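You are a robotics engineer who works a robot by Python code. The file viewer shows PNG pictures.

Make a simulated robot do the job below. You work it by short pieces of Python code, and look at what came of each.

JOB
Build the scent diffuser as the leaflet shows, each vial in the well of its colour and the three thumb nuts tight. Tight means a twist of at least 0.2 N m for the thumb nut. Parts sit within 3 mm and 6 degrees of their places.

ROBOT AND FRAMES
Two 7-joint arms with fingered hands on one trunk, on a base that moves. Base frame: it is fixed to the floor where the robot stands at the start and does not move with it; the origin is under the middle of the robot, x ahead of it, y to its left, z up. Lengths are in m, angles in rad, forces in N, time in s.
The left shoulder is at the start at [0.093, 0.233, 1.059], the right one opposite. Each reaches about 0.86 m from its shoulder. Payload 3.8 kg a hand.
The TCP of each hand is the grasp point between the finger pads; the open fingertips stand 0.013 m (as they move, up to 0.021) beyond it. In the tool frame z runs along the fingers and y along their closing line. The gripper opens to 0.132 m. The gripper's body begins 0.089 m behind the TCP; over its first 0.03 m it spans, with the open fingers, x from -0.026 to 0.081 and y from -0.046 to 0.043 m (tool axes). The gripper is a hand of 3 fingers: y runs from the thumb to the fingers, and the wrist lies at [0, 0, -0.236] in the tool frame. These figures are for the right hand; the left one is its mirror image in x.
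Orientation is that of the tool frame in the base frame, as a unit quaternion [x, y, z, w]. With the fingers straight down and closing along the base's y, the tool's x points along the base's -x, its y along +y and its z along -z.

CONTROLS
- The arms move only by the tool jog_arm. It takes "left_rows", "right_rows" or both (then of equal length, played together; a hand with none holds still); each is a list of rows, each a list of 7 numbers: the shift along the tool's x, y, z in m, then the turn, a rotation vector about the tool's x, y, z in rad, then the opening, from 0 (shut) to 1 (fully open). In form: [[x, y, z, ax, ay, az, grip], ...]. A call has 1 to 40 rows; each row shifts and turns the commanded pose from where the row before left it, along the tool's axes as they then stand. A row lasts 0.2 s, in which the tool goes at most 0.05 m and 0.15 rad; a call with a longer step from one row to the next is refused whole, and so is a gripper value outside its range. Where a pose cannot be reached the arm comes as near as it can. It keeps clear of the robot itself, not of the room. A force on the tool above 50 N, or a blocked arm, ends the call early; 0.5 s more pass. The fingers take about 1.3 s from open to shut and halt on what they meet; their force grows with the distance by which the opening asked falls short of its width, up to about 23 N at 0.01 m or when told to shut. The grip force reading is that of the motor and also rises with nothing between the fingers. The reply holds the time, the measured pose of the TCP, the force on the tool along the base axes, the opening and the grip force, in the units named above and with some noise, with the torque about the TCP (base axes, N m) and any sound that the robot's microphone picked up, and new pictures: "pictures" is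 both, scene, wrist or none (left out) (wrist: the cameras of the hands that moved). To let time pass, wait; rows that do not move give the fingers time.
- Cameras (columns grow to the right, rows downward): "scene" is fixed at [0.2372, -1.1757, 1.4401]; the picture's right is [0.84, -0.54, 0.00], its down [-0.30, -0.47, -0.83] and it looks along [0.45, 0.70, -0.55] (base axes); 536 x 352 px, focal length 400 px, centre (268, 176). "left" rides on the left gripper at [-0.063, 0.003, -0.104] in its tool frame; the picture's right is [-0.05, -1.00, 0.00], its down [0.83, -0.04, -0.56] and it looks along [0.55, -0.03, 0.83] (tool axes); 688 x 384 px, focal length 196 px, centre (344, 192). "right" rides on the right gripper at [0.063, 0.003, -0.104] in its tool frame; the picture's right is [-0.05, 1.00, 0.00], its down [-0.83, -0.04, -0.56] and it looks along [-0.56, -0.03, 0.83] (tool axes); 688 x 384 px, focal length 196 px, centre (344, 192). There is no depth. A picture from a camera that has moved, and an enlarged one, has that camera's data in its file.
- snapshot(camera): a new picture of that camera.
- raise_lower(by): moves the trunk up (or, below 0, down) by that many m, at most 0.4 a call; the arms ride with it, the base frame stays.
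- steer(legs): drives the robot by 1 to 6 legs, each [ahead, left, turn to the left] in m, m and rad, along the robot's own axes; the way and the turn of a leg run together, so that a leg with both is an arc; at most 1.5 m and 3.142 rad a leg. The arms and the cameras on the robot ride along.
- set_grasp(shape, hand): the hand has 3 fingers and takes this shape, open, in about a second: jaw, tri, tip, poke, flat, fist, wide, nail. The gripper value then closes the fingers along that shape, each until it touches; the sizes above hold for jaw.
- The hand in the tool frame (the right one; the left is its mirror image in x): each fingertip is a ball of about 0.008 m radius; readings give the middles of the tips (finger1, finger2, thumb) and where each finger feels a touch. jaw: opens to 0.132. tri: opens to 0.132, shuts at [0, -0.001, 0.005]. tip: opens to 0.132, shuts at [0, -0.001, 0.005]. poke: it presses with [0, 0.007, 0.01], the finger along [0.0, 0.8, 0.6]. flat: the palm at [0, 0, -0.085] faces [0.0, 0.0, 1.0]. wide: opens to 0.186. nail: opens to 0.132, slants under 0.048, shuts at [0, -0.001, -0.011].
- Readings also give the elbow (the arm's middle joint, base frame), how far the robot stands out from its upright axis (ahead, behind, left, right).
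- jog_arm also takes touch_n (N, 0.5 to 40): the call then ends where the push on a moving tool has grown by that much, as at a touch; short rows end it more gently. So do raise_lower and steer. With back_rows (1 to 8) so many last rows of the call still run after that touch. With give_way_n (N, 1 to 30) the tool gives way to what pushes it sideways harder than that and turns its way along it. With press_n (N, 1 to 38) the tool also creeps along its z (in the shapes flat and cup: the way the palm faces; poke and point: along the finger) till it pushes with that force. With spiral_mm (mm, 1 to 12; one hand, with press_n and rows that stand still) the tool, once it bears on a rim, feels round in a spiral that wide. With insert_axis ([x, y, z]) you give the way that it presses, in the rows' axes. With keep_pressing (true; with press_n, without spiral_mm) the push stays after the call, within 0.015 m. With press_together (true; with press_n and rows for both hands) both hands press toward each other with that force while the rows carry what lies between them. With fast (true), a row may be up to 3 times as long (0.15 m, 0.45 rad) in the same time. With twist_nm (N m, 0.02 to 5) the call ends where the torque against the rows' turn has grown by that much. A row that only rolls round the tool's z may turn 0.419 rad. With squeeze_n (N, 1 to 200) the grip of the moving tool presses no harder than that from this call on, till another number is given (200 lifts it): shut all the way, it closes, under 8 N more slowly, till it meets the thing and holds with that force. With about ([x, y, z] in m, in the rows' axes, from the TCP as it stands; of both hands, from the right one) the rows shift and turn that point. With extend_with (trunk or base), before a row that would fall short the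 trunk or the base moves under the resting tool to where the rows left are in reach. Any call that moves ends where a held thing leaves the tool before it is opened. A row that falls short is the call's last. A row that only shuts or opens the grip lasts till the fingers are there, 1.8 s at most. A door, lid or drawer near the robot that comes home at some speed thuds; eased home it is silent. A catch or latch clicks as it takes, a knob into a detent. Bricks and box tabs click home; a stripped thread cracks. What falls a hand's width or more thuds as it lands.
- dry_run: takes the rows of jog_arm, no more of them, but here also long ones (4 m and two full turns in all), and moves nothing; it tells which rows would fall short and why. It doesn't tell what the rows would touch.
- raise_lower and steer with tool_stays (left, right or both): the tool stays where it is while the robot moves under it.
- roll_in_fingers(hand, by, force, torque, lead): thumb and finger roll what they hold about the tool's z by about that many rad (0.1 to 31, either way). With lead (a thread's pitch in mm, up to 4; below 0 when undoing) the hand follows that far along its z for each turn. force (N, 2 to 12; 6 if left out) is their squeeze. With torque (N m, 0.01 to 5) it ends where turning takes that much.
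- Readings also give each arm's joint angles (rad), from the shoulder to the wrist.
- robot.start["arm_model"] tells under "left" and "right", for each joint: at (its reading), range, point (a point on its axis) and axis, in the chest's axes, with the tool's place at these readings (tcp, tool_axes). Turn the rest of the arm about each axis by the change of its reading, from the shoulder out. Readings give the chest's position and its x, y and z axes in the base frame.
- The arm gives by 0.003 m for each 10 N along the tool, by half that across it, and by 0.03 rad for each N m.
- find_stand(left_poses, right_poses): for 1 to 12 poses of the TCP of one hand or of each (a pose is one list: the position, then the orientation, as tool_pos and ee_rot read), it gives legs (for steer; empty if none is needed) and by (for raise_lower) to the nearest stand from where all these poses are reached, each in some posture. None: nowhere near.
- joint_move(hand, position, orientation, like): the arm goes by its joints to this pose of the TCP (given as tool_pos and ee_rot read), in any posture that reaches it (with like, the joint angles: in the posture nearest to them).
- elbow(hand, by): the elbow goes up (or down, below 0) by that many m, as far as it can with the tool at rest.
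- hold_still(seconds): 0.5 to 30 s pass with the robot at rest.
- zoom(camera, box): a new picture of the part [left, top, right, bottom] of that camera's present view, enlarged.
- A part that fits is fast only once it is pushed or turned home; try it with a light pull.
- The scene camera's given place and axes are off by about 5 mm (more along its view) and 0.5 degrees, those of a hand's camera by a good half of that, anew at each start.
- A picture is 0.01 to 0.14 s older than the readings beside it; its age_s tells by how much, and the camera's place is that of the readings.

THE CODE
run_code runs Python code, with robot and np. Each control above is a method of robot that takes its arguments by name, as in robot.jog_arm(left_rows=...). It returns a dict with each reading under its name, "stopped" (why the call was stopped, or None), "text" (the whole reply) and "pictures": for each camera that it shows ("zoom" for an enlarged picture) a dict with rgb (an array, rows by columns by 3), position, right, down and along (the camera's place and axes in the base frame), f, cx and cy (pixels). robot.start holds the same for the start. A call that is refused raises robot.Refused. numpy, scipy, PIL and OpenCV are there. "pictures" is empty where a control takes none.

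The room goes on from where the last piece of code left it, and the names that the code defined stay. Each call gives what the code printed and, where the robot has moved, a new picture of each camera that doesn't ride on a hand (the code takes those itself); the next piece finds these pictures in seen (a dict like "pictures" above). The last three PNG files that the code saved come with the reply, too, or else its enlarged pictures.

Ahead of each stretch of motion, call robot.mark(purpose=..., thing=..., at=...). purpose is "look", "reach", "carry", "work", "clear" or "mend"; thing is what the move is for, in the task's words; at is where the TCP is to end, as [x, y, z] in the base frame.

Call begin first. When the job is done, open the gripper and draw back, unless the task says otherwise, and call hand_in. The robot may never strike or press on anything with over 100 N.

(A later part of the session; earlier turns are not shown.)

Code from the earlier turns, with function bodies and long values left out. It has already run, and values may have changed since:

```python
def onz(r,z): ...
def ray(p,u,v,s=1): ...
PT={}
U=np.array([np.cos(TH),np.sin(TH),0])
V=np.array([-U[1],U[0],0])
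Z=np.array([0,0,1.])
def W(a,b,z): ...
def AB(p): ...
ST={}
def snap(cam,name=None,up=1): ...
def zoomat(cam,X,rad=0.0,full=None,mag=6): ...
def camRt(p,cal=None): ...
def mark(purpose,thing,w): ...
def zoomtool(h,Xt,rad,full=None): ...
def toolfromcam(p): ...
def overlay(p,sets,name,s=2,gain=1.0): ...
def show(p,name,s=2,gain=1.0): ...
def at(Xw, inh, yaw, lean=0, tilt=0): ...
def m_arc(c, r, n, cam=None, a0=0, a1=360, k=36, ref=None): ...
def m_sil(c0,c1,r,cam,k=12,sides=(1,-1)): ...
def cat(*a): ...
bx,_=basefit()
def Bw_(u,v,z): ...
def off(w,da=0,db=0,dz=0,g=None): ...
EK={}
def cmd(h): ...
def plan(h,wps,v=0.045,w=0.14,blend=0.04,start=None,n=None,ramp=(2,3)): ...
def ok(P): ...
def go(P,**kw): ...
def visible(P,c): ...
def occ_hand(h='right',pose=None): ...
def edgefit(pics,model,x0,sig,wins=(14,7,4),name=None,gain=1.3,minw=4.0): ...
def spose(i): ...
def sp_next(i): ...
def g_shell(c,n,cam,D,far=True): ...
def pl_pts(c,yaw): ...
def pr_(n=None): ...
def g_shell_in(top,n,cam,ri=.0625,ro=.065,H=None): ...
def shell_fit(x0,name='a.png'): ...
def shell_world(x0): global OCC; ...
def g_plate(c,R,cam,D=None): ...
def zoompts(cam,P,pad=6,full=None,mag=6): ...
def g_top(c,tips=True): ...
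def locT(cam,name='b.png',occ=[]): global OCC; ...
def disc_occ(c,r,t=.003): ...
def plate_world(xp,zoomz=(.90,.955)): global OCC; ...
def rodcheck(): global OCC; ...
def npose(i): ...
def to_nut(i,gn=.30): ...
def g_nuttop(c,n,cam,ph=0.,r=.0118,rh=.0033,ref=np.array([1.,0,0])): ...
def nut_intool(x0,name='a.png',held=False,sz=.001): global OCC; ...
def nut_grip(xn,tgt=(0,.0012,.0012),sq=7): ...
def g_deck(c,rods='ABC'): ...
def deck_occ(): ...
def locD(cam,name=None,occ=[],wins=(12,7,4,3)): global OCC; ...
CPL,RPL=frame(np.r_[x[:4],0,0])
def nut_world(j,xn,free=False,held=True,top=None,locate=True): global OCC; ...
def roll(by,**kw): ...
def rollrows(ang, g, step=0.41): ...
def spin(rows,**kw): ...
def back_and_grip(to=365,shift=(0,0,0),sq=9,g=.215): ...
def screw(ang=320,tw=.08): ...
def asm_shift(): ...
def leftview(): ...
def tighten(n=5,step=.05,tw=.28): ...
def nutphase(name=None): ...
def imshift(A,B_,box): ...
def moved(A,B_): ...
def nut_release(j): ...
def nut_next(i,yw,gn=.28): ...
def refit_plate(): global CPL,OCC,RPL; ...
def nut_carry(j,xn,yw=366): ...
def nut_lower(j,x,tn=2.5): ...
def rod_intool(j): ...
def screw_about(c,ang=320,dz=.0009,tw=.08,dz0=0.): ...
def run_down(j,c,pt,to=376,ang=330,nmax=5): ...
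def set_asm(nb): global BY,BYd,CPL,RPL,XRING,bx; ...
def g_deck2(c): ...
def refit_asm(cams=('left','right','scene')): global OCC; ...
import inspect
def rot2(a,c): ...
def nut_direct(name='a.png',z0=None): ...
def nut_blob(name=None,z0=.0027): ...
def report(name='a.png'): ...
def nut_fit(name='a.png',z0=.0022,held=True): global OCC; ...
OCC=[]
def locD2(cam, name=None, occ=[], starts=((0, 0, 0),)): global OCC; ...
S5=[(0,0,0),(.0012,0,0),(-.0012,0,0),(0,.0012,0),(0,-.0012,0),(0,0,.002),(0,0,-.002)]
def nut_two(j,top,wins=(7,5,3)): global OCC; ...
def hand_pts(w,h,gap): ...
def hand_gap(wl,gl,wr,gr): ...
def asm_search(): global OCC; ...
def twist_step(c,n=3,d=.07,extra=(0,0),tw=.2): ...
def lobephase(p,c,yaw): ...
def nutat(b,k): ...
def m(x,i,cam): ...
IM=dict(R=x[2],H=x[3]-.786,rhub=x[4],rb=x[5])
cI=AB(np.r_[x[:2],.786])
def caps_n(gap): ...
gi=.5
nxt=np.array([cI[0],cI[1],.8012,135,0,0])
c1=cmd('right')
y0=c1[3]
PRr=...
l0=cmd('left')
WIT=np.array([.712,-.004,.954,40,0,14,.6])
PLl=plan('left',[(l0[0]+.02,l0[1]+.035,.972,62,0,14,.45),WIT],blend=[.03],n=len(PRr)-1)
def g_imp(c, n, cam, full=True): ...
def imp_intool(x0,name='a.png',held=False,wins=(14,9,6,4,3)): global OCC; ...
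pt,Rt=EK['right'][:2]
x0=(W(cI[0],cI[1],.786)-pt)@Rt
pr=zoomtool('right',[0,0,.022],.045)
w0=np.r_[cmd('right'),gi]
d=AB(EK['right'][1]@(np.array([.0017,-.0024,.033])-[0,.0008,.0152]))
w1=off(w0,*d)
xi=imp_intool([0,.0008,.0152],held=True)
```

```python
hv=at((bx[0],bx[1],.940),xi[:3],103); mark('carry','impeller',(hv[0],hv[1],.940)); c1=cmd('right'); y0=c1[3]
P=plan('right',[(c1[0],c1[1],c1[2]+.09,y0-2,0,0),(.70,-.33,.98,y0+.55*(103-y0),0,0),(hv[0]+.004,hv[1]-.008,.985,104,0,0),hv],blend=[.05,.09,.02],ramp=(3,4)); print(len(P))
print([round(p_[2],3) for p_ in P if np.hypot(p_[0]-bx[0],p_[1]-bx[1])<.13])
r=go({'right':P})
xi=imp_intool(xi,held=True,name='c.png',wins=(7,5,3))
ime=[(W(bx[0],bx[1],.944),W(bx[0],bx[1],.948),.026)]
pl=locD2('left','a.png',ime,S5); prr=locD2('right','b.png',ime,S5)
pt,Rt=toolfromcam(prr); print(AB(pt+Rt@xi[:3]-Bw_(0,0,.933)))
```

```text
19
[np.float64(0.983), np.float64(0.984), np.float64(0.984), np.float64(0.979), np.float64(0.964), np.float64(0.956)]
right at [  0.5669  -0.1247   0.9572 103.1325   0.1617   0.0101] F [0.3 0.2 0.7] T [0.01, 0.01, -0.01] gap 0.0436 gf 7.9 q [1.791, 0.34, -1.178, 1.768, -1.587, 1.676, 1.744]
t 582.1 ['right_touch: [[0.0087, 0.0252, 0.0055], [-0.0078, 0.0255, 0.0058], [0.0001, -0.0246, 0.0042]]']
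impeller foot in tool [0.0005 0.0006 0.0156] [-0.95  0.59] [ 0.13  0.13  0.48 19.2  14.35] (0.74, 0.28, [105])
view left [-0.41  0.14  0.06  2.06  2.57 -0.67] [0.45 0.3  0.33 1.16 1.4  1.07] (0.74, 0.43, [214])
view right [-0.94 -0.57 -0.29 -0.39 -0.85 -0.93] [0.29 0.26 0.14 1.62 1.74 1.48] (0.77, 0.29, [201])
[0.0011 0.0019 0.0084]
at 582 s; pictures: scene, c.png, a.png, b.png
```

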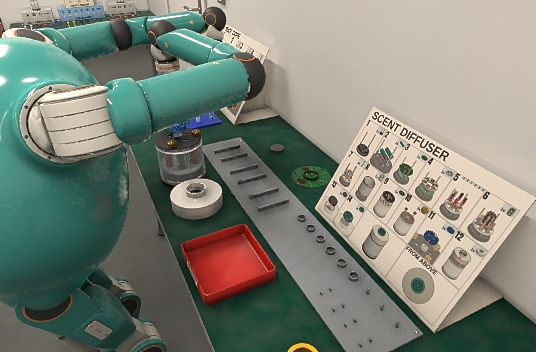

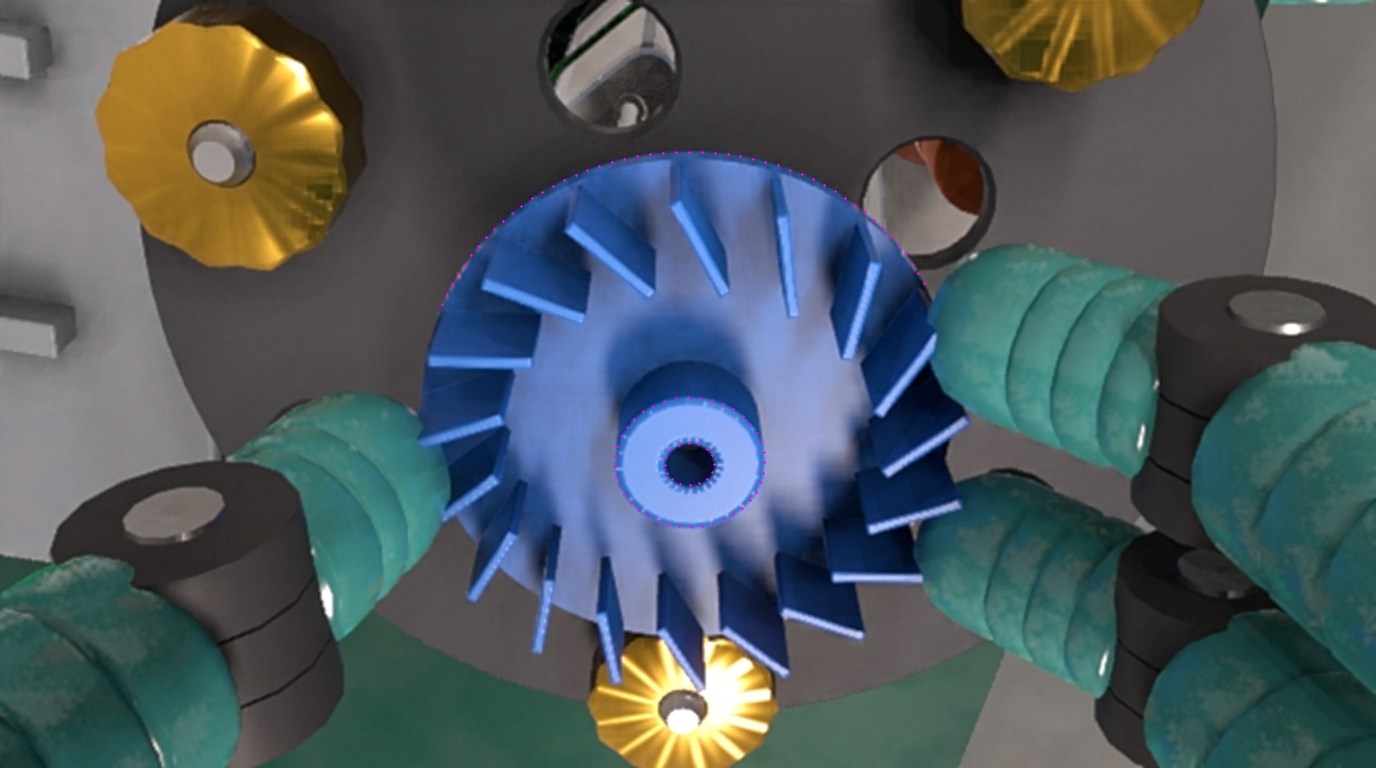

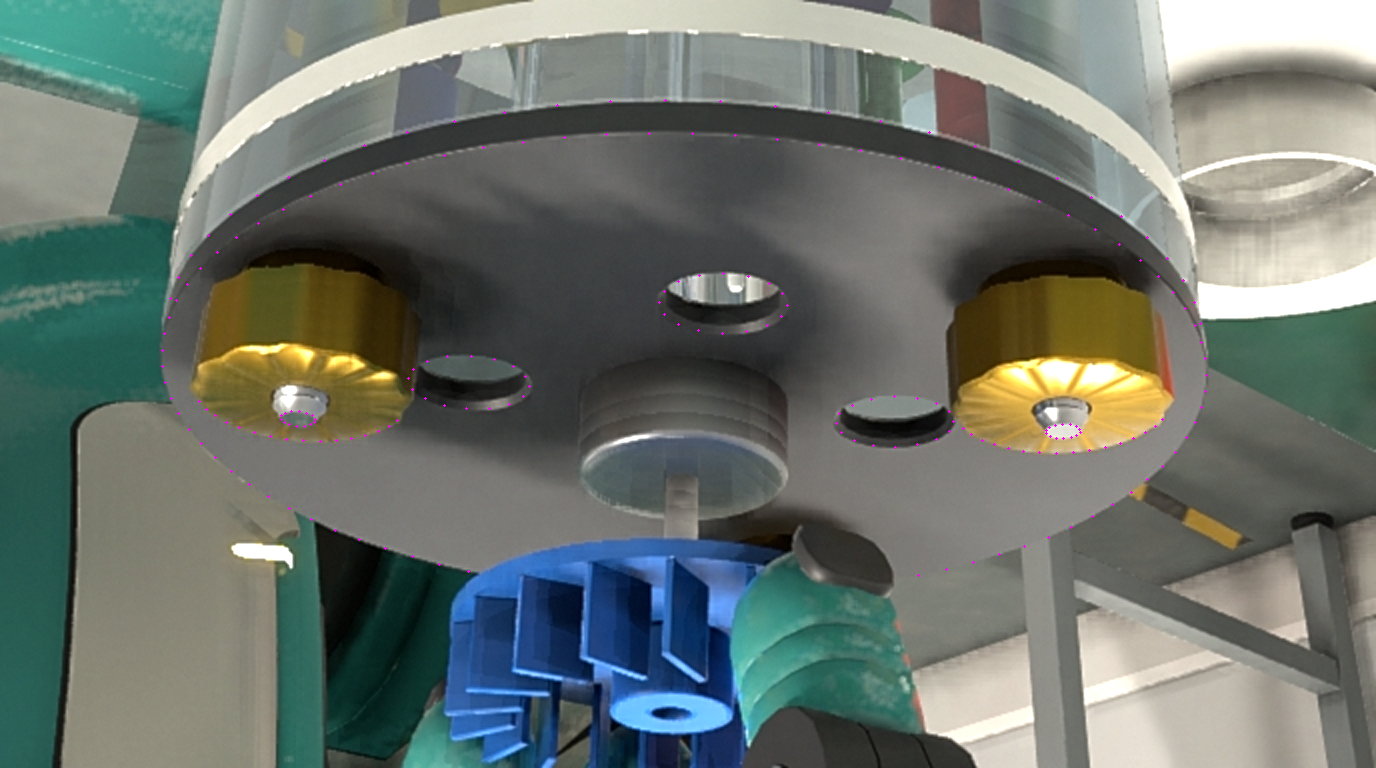

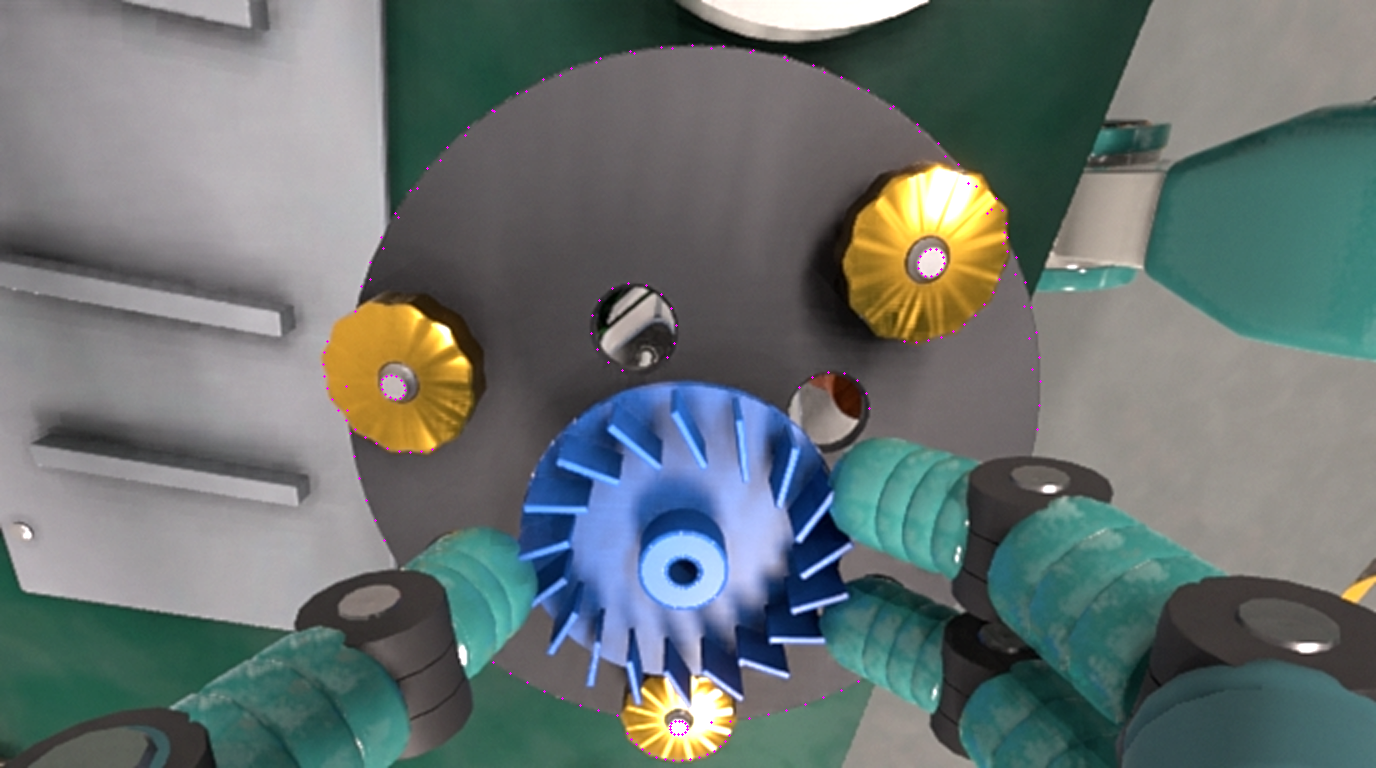

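```python
def imp_world(c0,wins=(9,6,4,3),st=.02):
    global OCC
    pt,Rt=toolfromcam(snap('right')); pics=[zoomat('right',c0+Z*.005,.035),zoomat('left',c0+Z*.002,.022)]; OCC=occ_hand(pose=(pt,Rt))
    def m(x,i,cam):
        n=Z+x[3]*U+x[4]*V; n/=np.linalg.norm(n)
        return cat(m_arc(x[:3],IM['R'],n,cam,-62,62,k=50),m_arc(x[:3]+n*IM['H'],.007,n,cam,k=40),m_arc(x[:3]+n*IM['H'],.0023,n,cam,k=16))
    x,sd,q=edgefit(pics,m,[*c0,0,0],[.0015]*3+[st]*2,wins=wins,name=['a.png','b.png'],minw=1.0); OCC=[]
    print('foot - plate middle',AB(x[:3]-CPL),'z',x[2].round(4),'tilt',np.degrees(x[3:]).round(2),(sd*1000).round(2),q,'in hand',(x[:3]-pt)@Rt); return x
xw=imp_world(pt+Rt@xi[:3])
pz=zoomat('left',CPL+Z*.014,.008)
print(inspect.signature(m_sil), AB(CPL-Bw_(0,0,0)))
def m(x,i,cam):
    c=CPL+U*x[0]+V*x[1]; return cat(m_sil(c+Z*.0125,c+Z*.018,x[2],cam,k=14),m_arc(c+Z*.0103,.013,Z,cam,k=40))
print(edgefit([pz],m,[0,0,.002],[.001,.001,.0003],wins=(8,5,3),name=['c.png'],minw=1.0))
```

```text
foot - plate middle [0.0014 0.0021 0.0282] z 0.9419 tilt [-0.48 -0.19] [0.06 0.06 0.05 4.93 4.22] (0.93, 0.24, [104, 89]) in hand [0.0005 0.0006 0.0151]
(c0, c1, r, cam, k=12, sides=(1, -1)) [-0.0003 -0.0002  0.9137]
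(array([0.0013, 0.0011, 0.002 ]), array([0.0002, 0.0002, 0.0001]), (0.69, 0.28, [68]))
at 582 s; pictures: a.png, b.png, c.png
```

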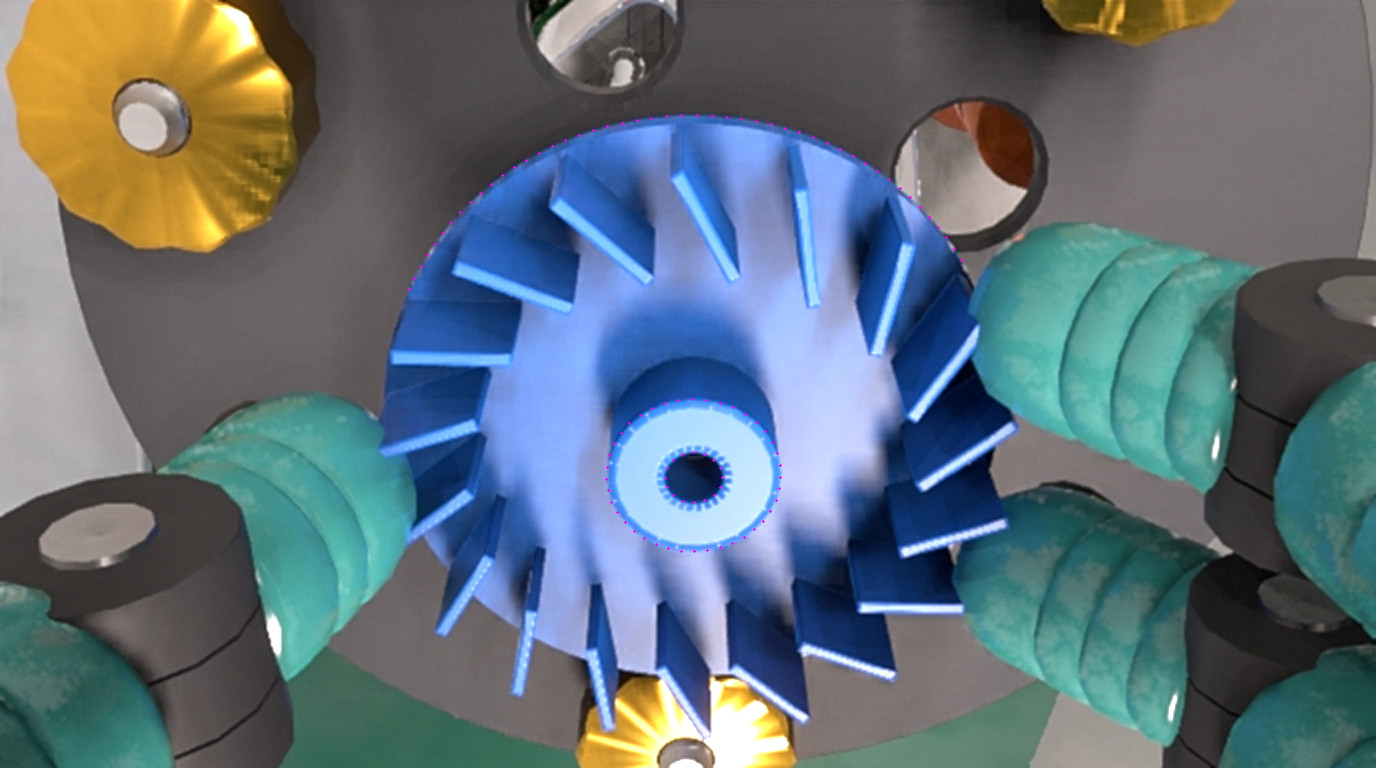

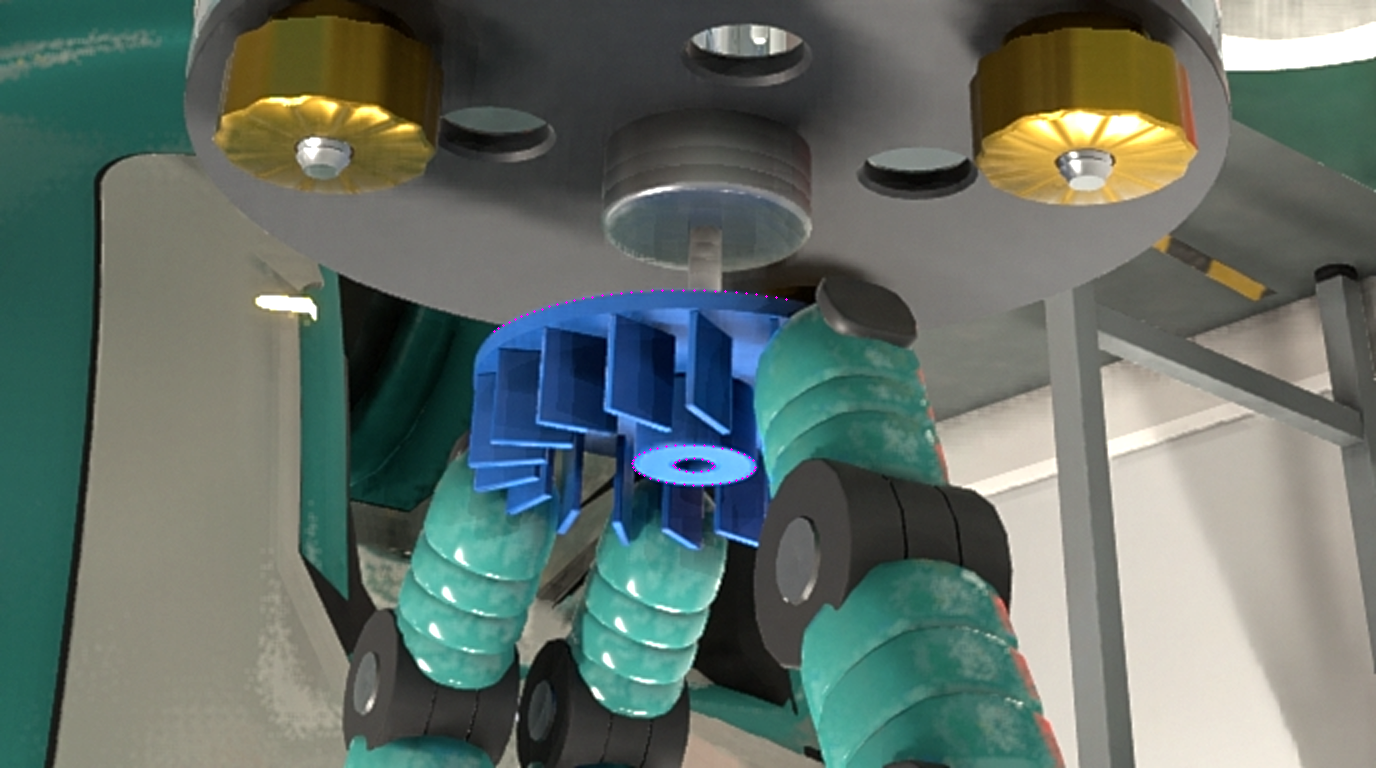

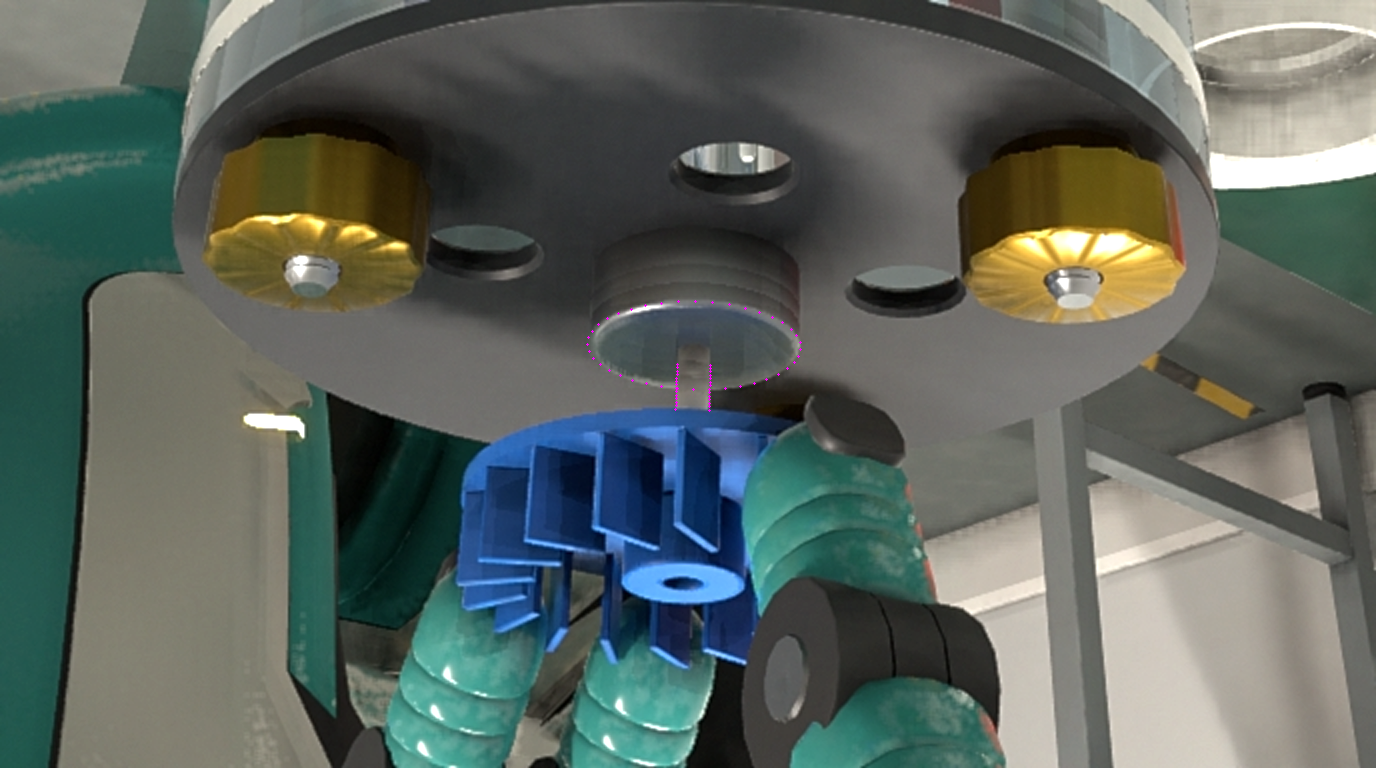

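```python
w0=np.r_[cmd('right'),0]; d=AB(np.r_[CPL[:2],.9355]-xw[:3]); w1=off(w0,*d)
r=go({'right':np.array([w0,off(w0,d[0]*.8,d[1]*.8,d[2]*.5),w1]+[off(w1,0,0,-s) for s in(.002,.004,.006,.008,.010,.012,.0135)])},touch_n=3.5); print(r['stopped'])
zf=cmd('right')[2]-w1[2]+.9355; print('foot about',zf)
pl=locD2('left',None,ime,S5[:1]); prr=locD2('right',None,ime,S5)
xw=imp_world(np.r_[CPL[:2],zf])
```

```text
right at [  0.5658  -0.1287   0.9399 102.8945  -0.1716   0.1521] F [1.  1.1 1.6] T [-0.01, 0.05, -0.01] gap 0.0436 gf 8.4 q [1.763, 0.337, -1.206, 1.775, -1.613, 1.656, 1.751]
t 584.6 ['right_touch: [[0.0084, 0.0256, 0.0053], [-0.0077, 0.0245, 0.0057], [0.0, -0.0251, 0.0035]]', 'heard: snap', "stopped in row 9 (right hand): the force on the tool changed by as much as was asked; the commanded pose now lies on the row's line, as far along as the tool got"]
stopped in row 9 (right hand): the force on the tool changed by as much as was asked; the commanded pose now lies on the row's line, as far along as the tool got
foot about 0.9251501000312247
view left [0.   0.03 0.35 1.24 1.56 0.42] [0.46 0.31 0.34 1.21 1.42 1.07] (0.75, 0.37, [204])
view right [-0.48 -1.02  0.73  1.28  0.45 -0.78] [0.26 0.23 0.13 1.61 1.76 1.51] (0.71, 0.3, [179])
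foot - plate middle [-0.      0.0002  0.0107] z 0.9244 tilt [0.12 0.08] [0.07 0.06 0.05 5.64 4.93] (0.91, 0.22, [104, 89]) in hand [0.0005 0.0005 0.0147]
at 585 s; pictures: scene, a.png, b.png
```

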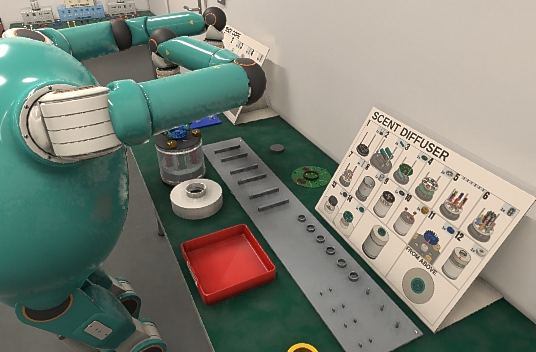

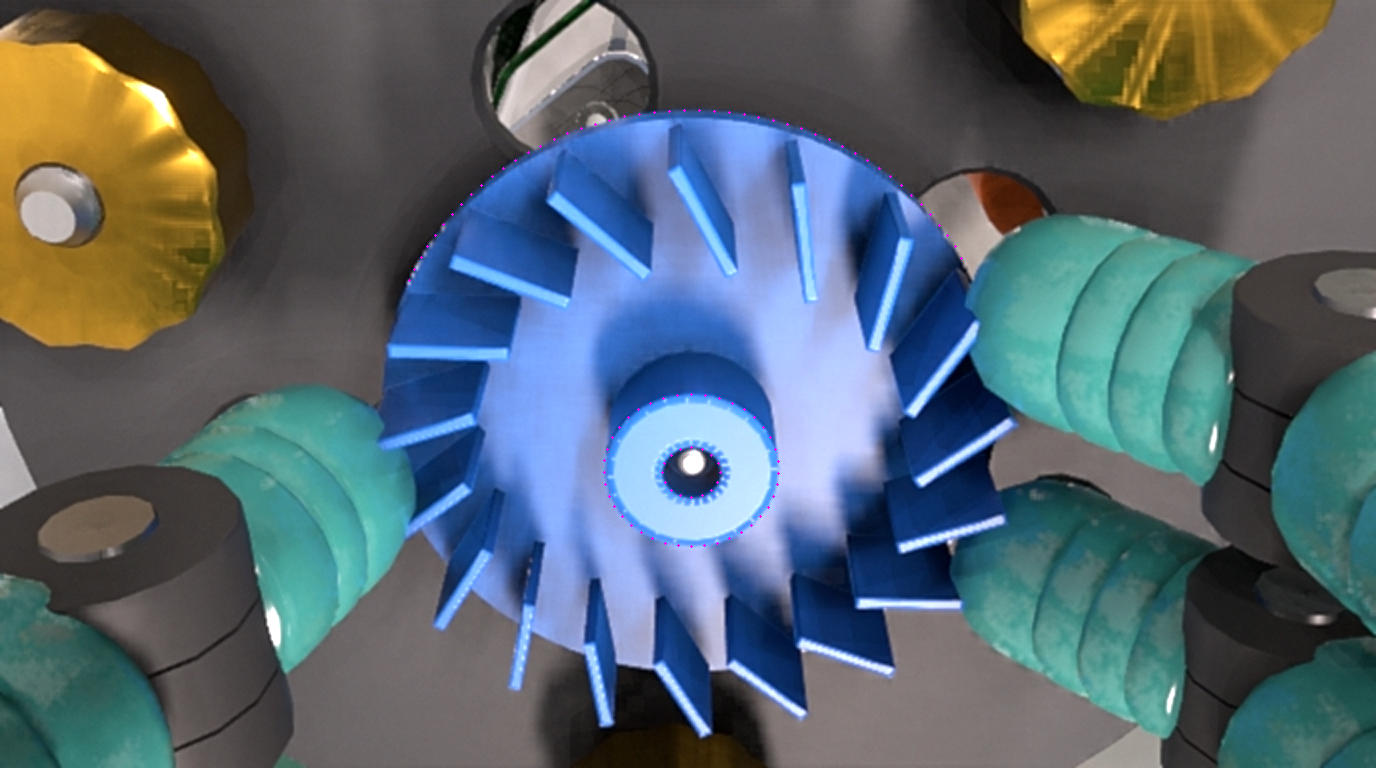

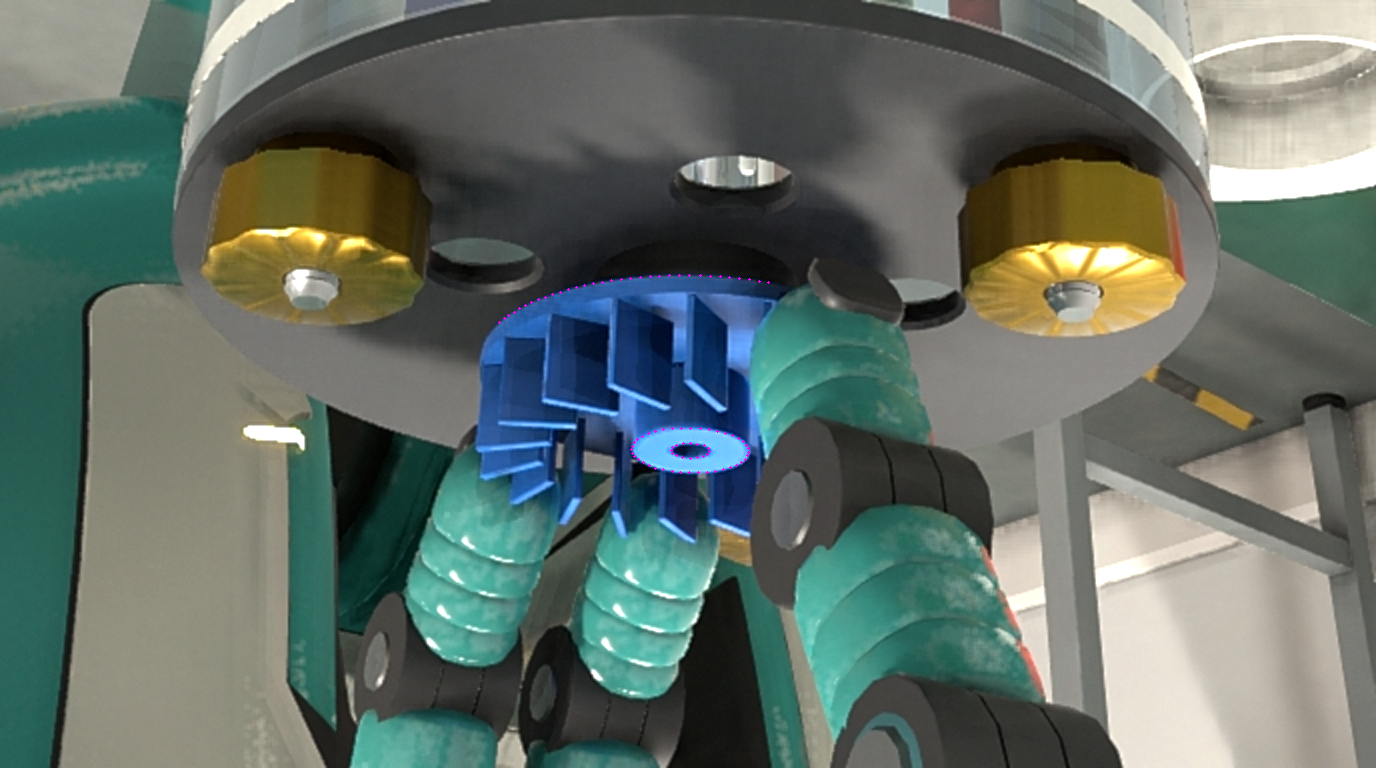

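```python
p=zoomat('scene',W(.562,-.272,.81),.075)
def g_cap(c,n,cam,D,parts='bdnih'):
    # c: middle of the cap's lower rim; n: up
    G=[]
    if 'b' in parts: G.append(m_arc(c,D['R'],n,cam,-72,72,k=50))
    if 'd' in parts: G.append(m_arc(c+n*D['h'],D['R'],n,cam,k=90))
    if 'n' in parts: G.append(m_arc(c+n*D['H'],D['rn'],n,cam,k=50))
    if 'i' in parts: G.append(m_arc(c+n*D['H'],D['ri'],n,cam,k=50))
    if 'h' in parts: G.append(m_arc(c+n*D['h'],D['rn'],n,cam,-70,70,k=24))
    return cat(*G)
def m(x,i,cam): return g_cap(np.array([x[0],x[1],.782]),Z,cam,dict(R=x[2],h=x[3],H=x[4],rn=x[5],ri=x[6]))
x,sd,q=edgefit([p],m,[*PT['neck'][:2],.0675,.036,.05,.025,.023],[.002,.002,.002,.002,.002,.001,.001],wins=(16,10,6,4,3),name=['a.png'],minw=1.0); print(AB(np.r_[x[:2],0]),x[2:],(sd*1000).round(2),q)
CP=dict(R=x[2],h=x[3],H=x[4],rn=x[5],ri=x[6]); cCap=AB(np.r_[x[:2],.782]); print('gap to the diffuser',np.hypot(*(cCap[:2]-bx[:2]))-x[2]-.068)
show(zoomat('left',W(.562,-.272,.81),.08),'b.png')
```

```text
[ 0.5609 -0.275   0.    ] [0.0681 0.0364 0.0521 0.0242 0.0241] [0.11 0.23 0.1  0.2  0.2  0.15 0.15] (0.87, 0.05, [264])
gap to the diffuser 0.011325429108765286
at 585 s; pictures: a.png, b.png
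```

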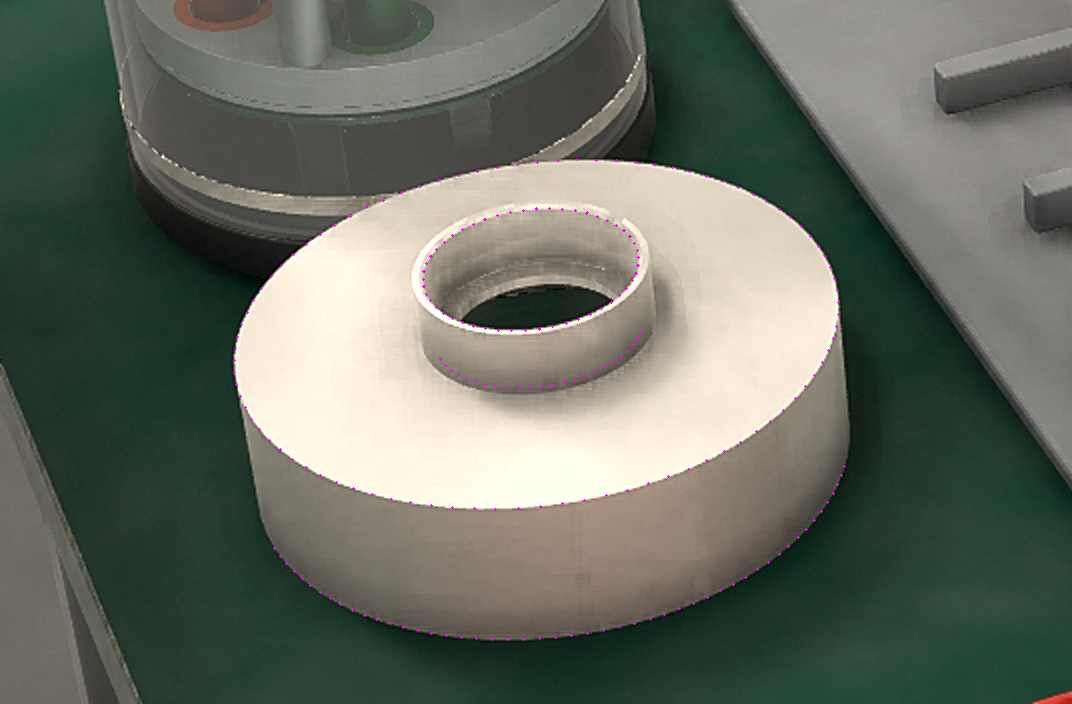

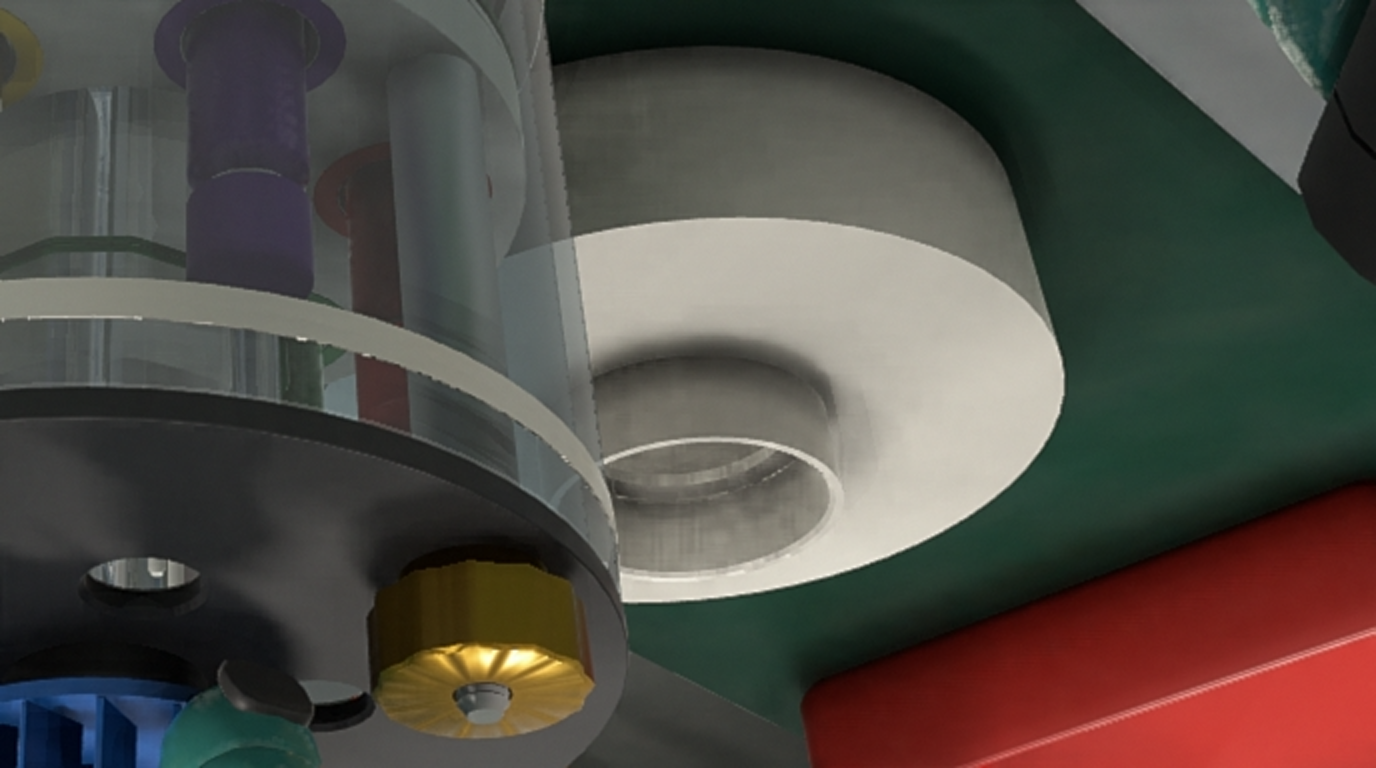

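```python
CP.update(rn=.026,ri=.024,H=.052,h=.0362,R=.068)
c0=cmd('right'); w0=np.r_[c0,0]; mark('clear','impeller',(c0[0],c0[1],.96))
r=go({'right':np.array([w0,off(w0,g=.41),off(w0,0,0,0,.42),off(w0,0,0,.008,.42),off(w0,0,0,.022,.44)])},squeeze_n=14)
gC=np.array([cCap[0],cCap[1],.782+CP['h']+.0155,103,0,0]); mark('reach','cap',gC); c1=cmd('right')
P=plan('right',[(c1[0],c1[1]-.01,.972,103,0,0,.47),(gC[0],gC[1]+.004,.965,103,0,0,.5),off(gC,dz=.02,g=.5)],v=.04,blend=[.01,.05],ramp=(1,3))
print(len(P),[(round(p_[1],3),round(p_[2],3)) for p_ in P],ok({'right':P}))
r=go({'right':P})
show(zoomtool('right',[0,0,.04],.08),'a.png'); show(zoomat('left',CPL+Z*.014,.03),'b.png')
```

```text
right at [  0.5659  -0.1283   0.9597 102.8945  -0.1716   0.1521] F [0.3 0.7 0.7] T [0.0, 0.01, 0.0] gap 0.0576 gf 0.0 q [1.796, 0.344, -1.173, 1.775, -1.574, 1.682, 1.754]
t 586.5 []
10 [(np.float64(-0.129), np.float64(0.961)), (np.float64(-0.142), np.float64(0.971)), (np.float64(-0.176), np.float64(0.97)), (np.float64(-0.211), np.float64(0.968)), (np.float64(-0.244), np.float64(0.963)), (np.float64(-0.268), np.float64(0.939)), (np.float64(-0.273), np.float64(0.905)), (np.float64(-0.274), np.float64(0.879)), (np.float64(-0.275), np.float64(0.862)), (np.float64(-0.275), np.float64(0.854))] (True, 'every row is in reach')
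right at [  0.5596  -0.2751   0.8542 102.8945  -0.1716   0.1521] F [-0.   0.4  0.4] T [0.01, 0.03, -0.01] gap 0.0653 gf 0.0 q [1.459, 0.71, -1.29, 2.238, -1.824, 1.593, 1.773]
t 588.7 []
at 589 s; pictures: scene, a.png, b.png
```

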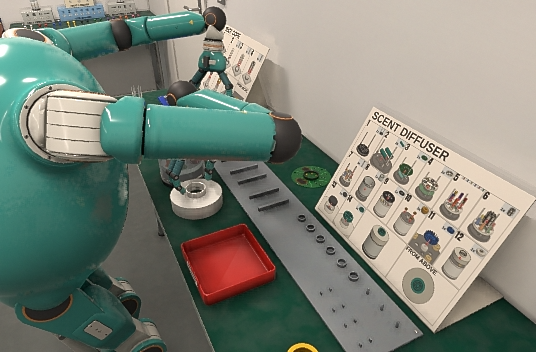

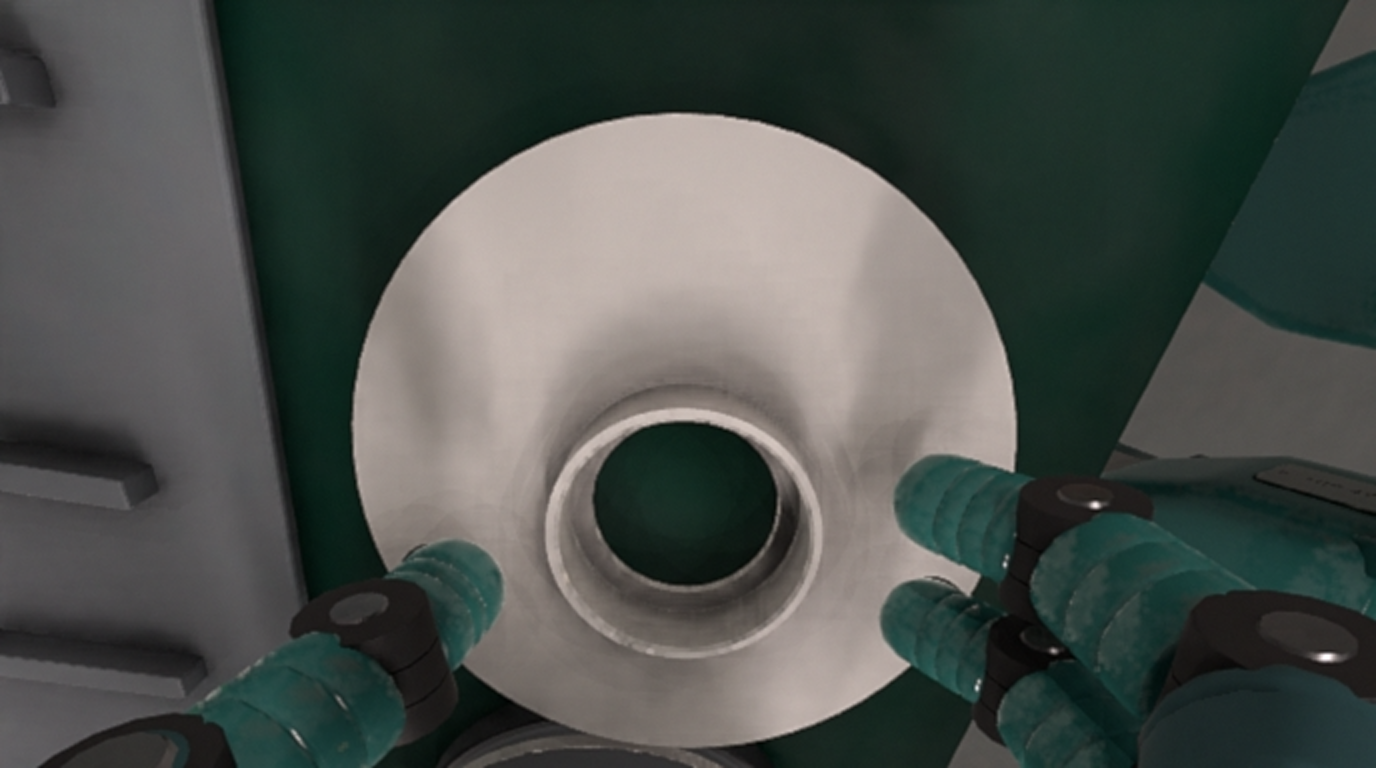

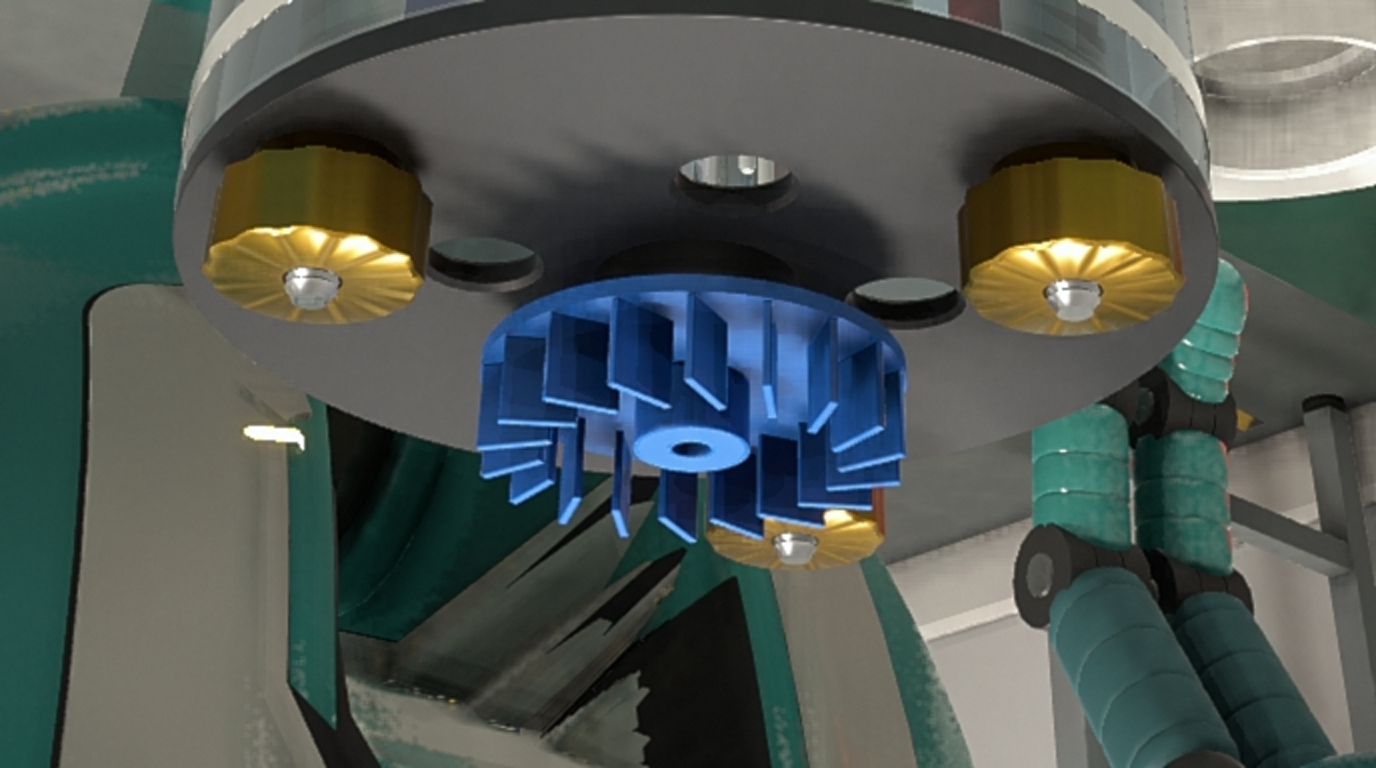

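```python
def cap_intool(x0,name='a.png',held=False,wins=(12,8,5,3)):
    global OCC
    pr=zoomtool('right',np.array(x0[:3])-[0,0,.036],.075); cam=camRt(pr)[1]; OCC=occ_hand(pose=(np.zeros(3),np.eye(3)))
    def m(x,i,cam):
        n=np.array([x[3],x[4],-1.]); n/=np.linalg.norm(n); return g_cap(x[:3]+np.array([0,0,0]),n,cam,CP,'dni')
    x,sd,q=edgefit([pr],m,[*x0[:3],0,0],[.002,.002,.002]+[.03 if held else .005]*2,wins=wins,minw=1.0)
    if name: Pm=m(x,0,cam)[0]; overlay(pr,[Pm[visible(Pm,cam)]],name)
    OCC=[]; print('cap foot in tool',x[:3],np.degrees(x[3:5]).round(2),(sd*1000).round(2),q); return x
pt,Rt=EK['right'][:2]; x0=(W(*cCap)-pt)@Rt; print(x0)
xc=cap_intool(x0,'b.png')
assert np.abs(xc[:3]-x0).max()<.004
w0=np.r_[cmd('right'),.5]; d=AB(EK['right'][1]@(xc[:3]-[0,.0008,CP['h']+.0157])); w1=off(w0,*d)
r=go({'right':np.array([w0,off(w0,d[0]*.7,d[1]*.7,d[2]*.35,.49),off(w0,d[0],d[1],d[2]*.8,.47),off(w1,g=.44),off(w1,g=0),off(w1,g=0),off(w1,g=0)])},squeeze_n=14); print(ST['right_fingertips'])
xc=cap_intool([0,.0008,CP['h']+.0157],held=True)
```

```text
[ 0.     -0.0005  0.0719]
cap foot in tool [-0.0019 -0.0025  0.0731] [ 0.27 -0.  ] [0.12 0.12 0.16 2.91 3.17] (0.65, 0.27, [173])
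right at [  0.5629  -0.2721   0.8324 102.8943  -0.2574   0.2281] F [-1.2  0.3  0.5] T [0.0, -0.02, -0.04] gap 0.0448 gf 13.7 q [1.428, 0.693, -1.321, 2.201, -1.878, 1.571, 1.752]
t 590.9 ['left_mean force: [-0.1, -0.08, -0.02]', 'right_mean force: [0.04, 0.0, 0.0]', 'right_touch: [[0.0092, 0.0265, 0.0051], [-0.009, 0.0259, 0.0054], [0.0001, -0.0246, 0.004]]']
[[0.0125, 0.0312, 0.0046], [-0.012, 0.0306, 0.005], [0.0004, -0.0315, 0.0039]]
cap foot in tool [0.0007 0.0012 0.0526] [ 0.47 -0.06] [0.11 0.13 0.14 2.98 3.83] (0.68, 0.34, [168])
at 591 s; pictures: scene, b.png, a.png
```

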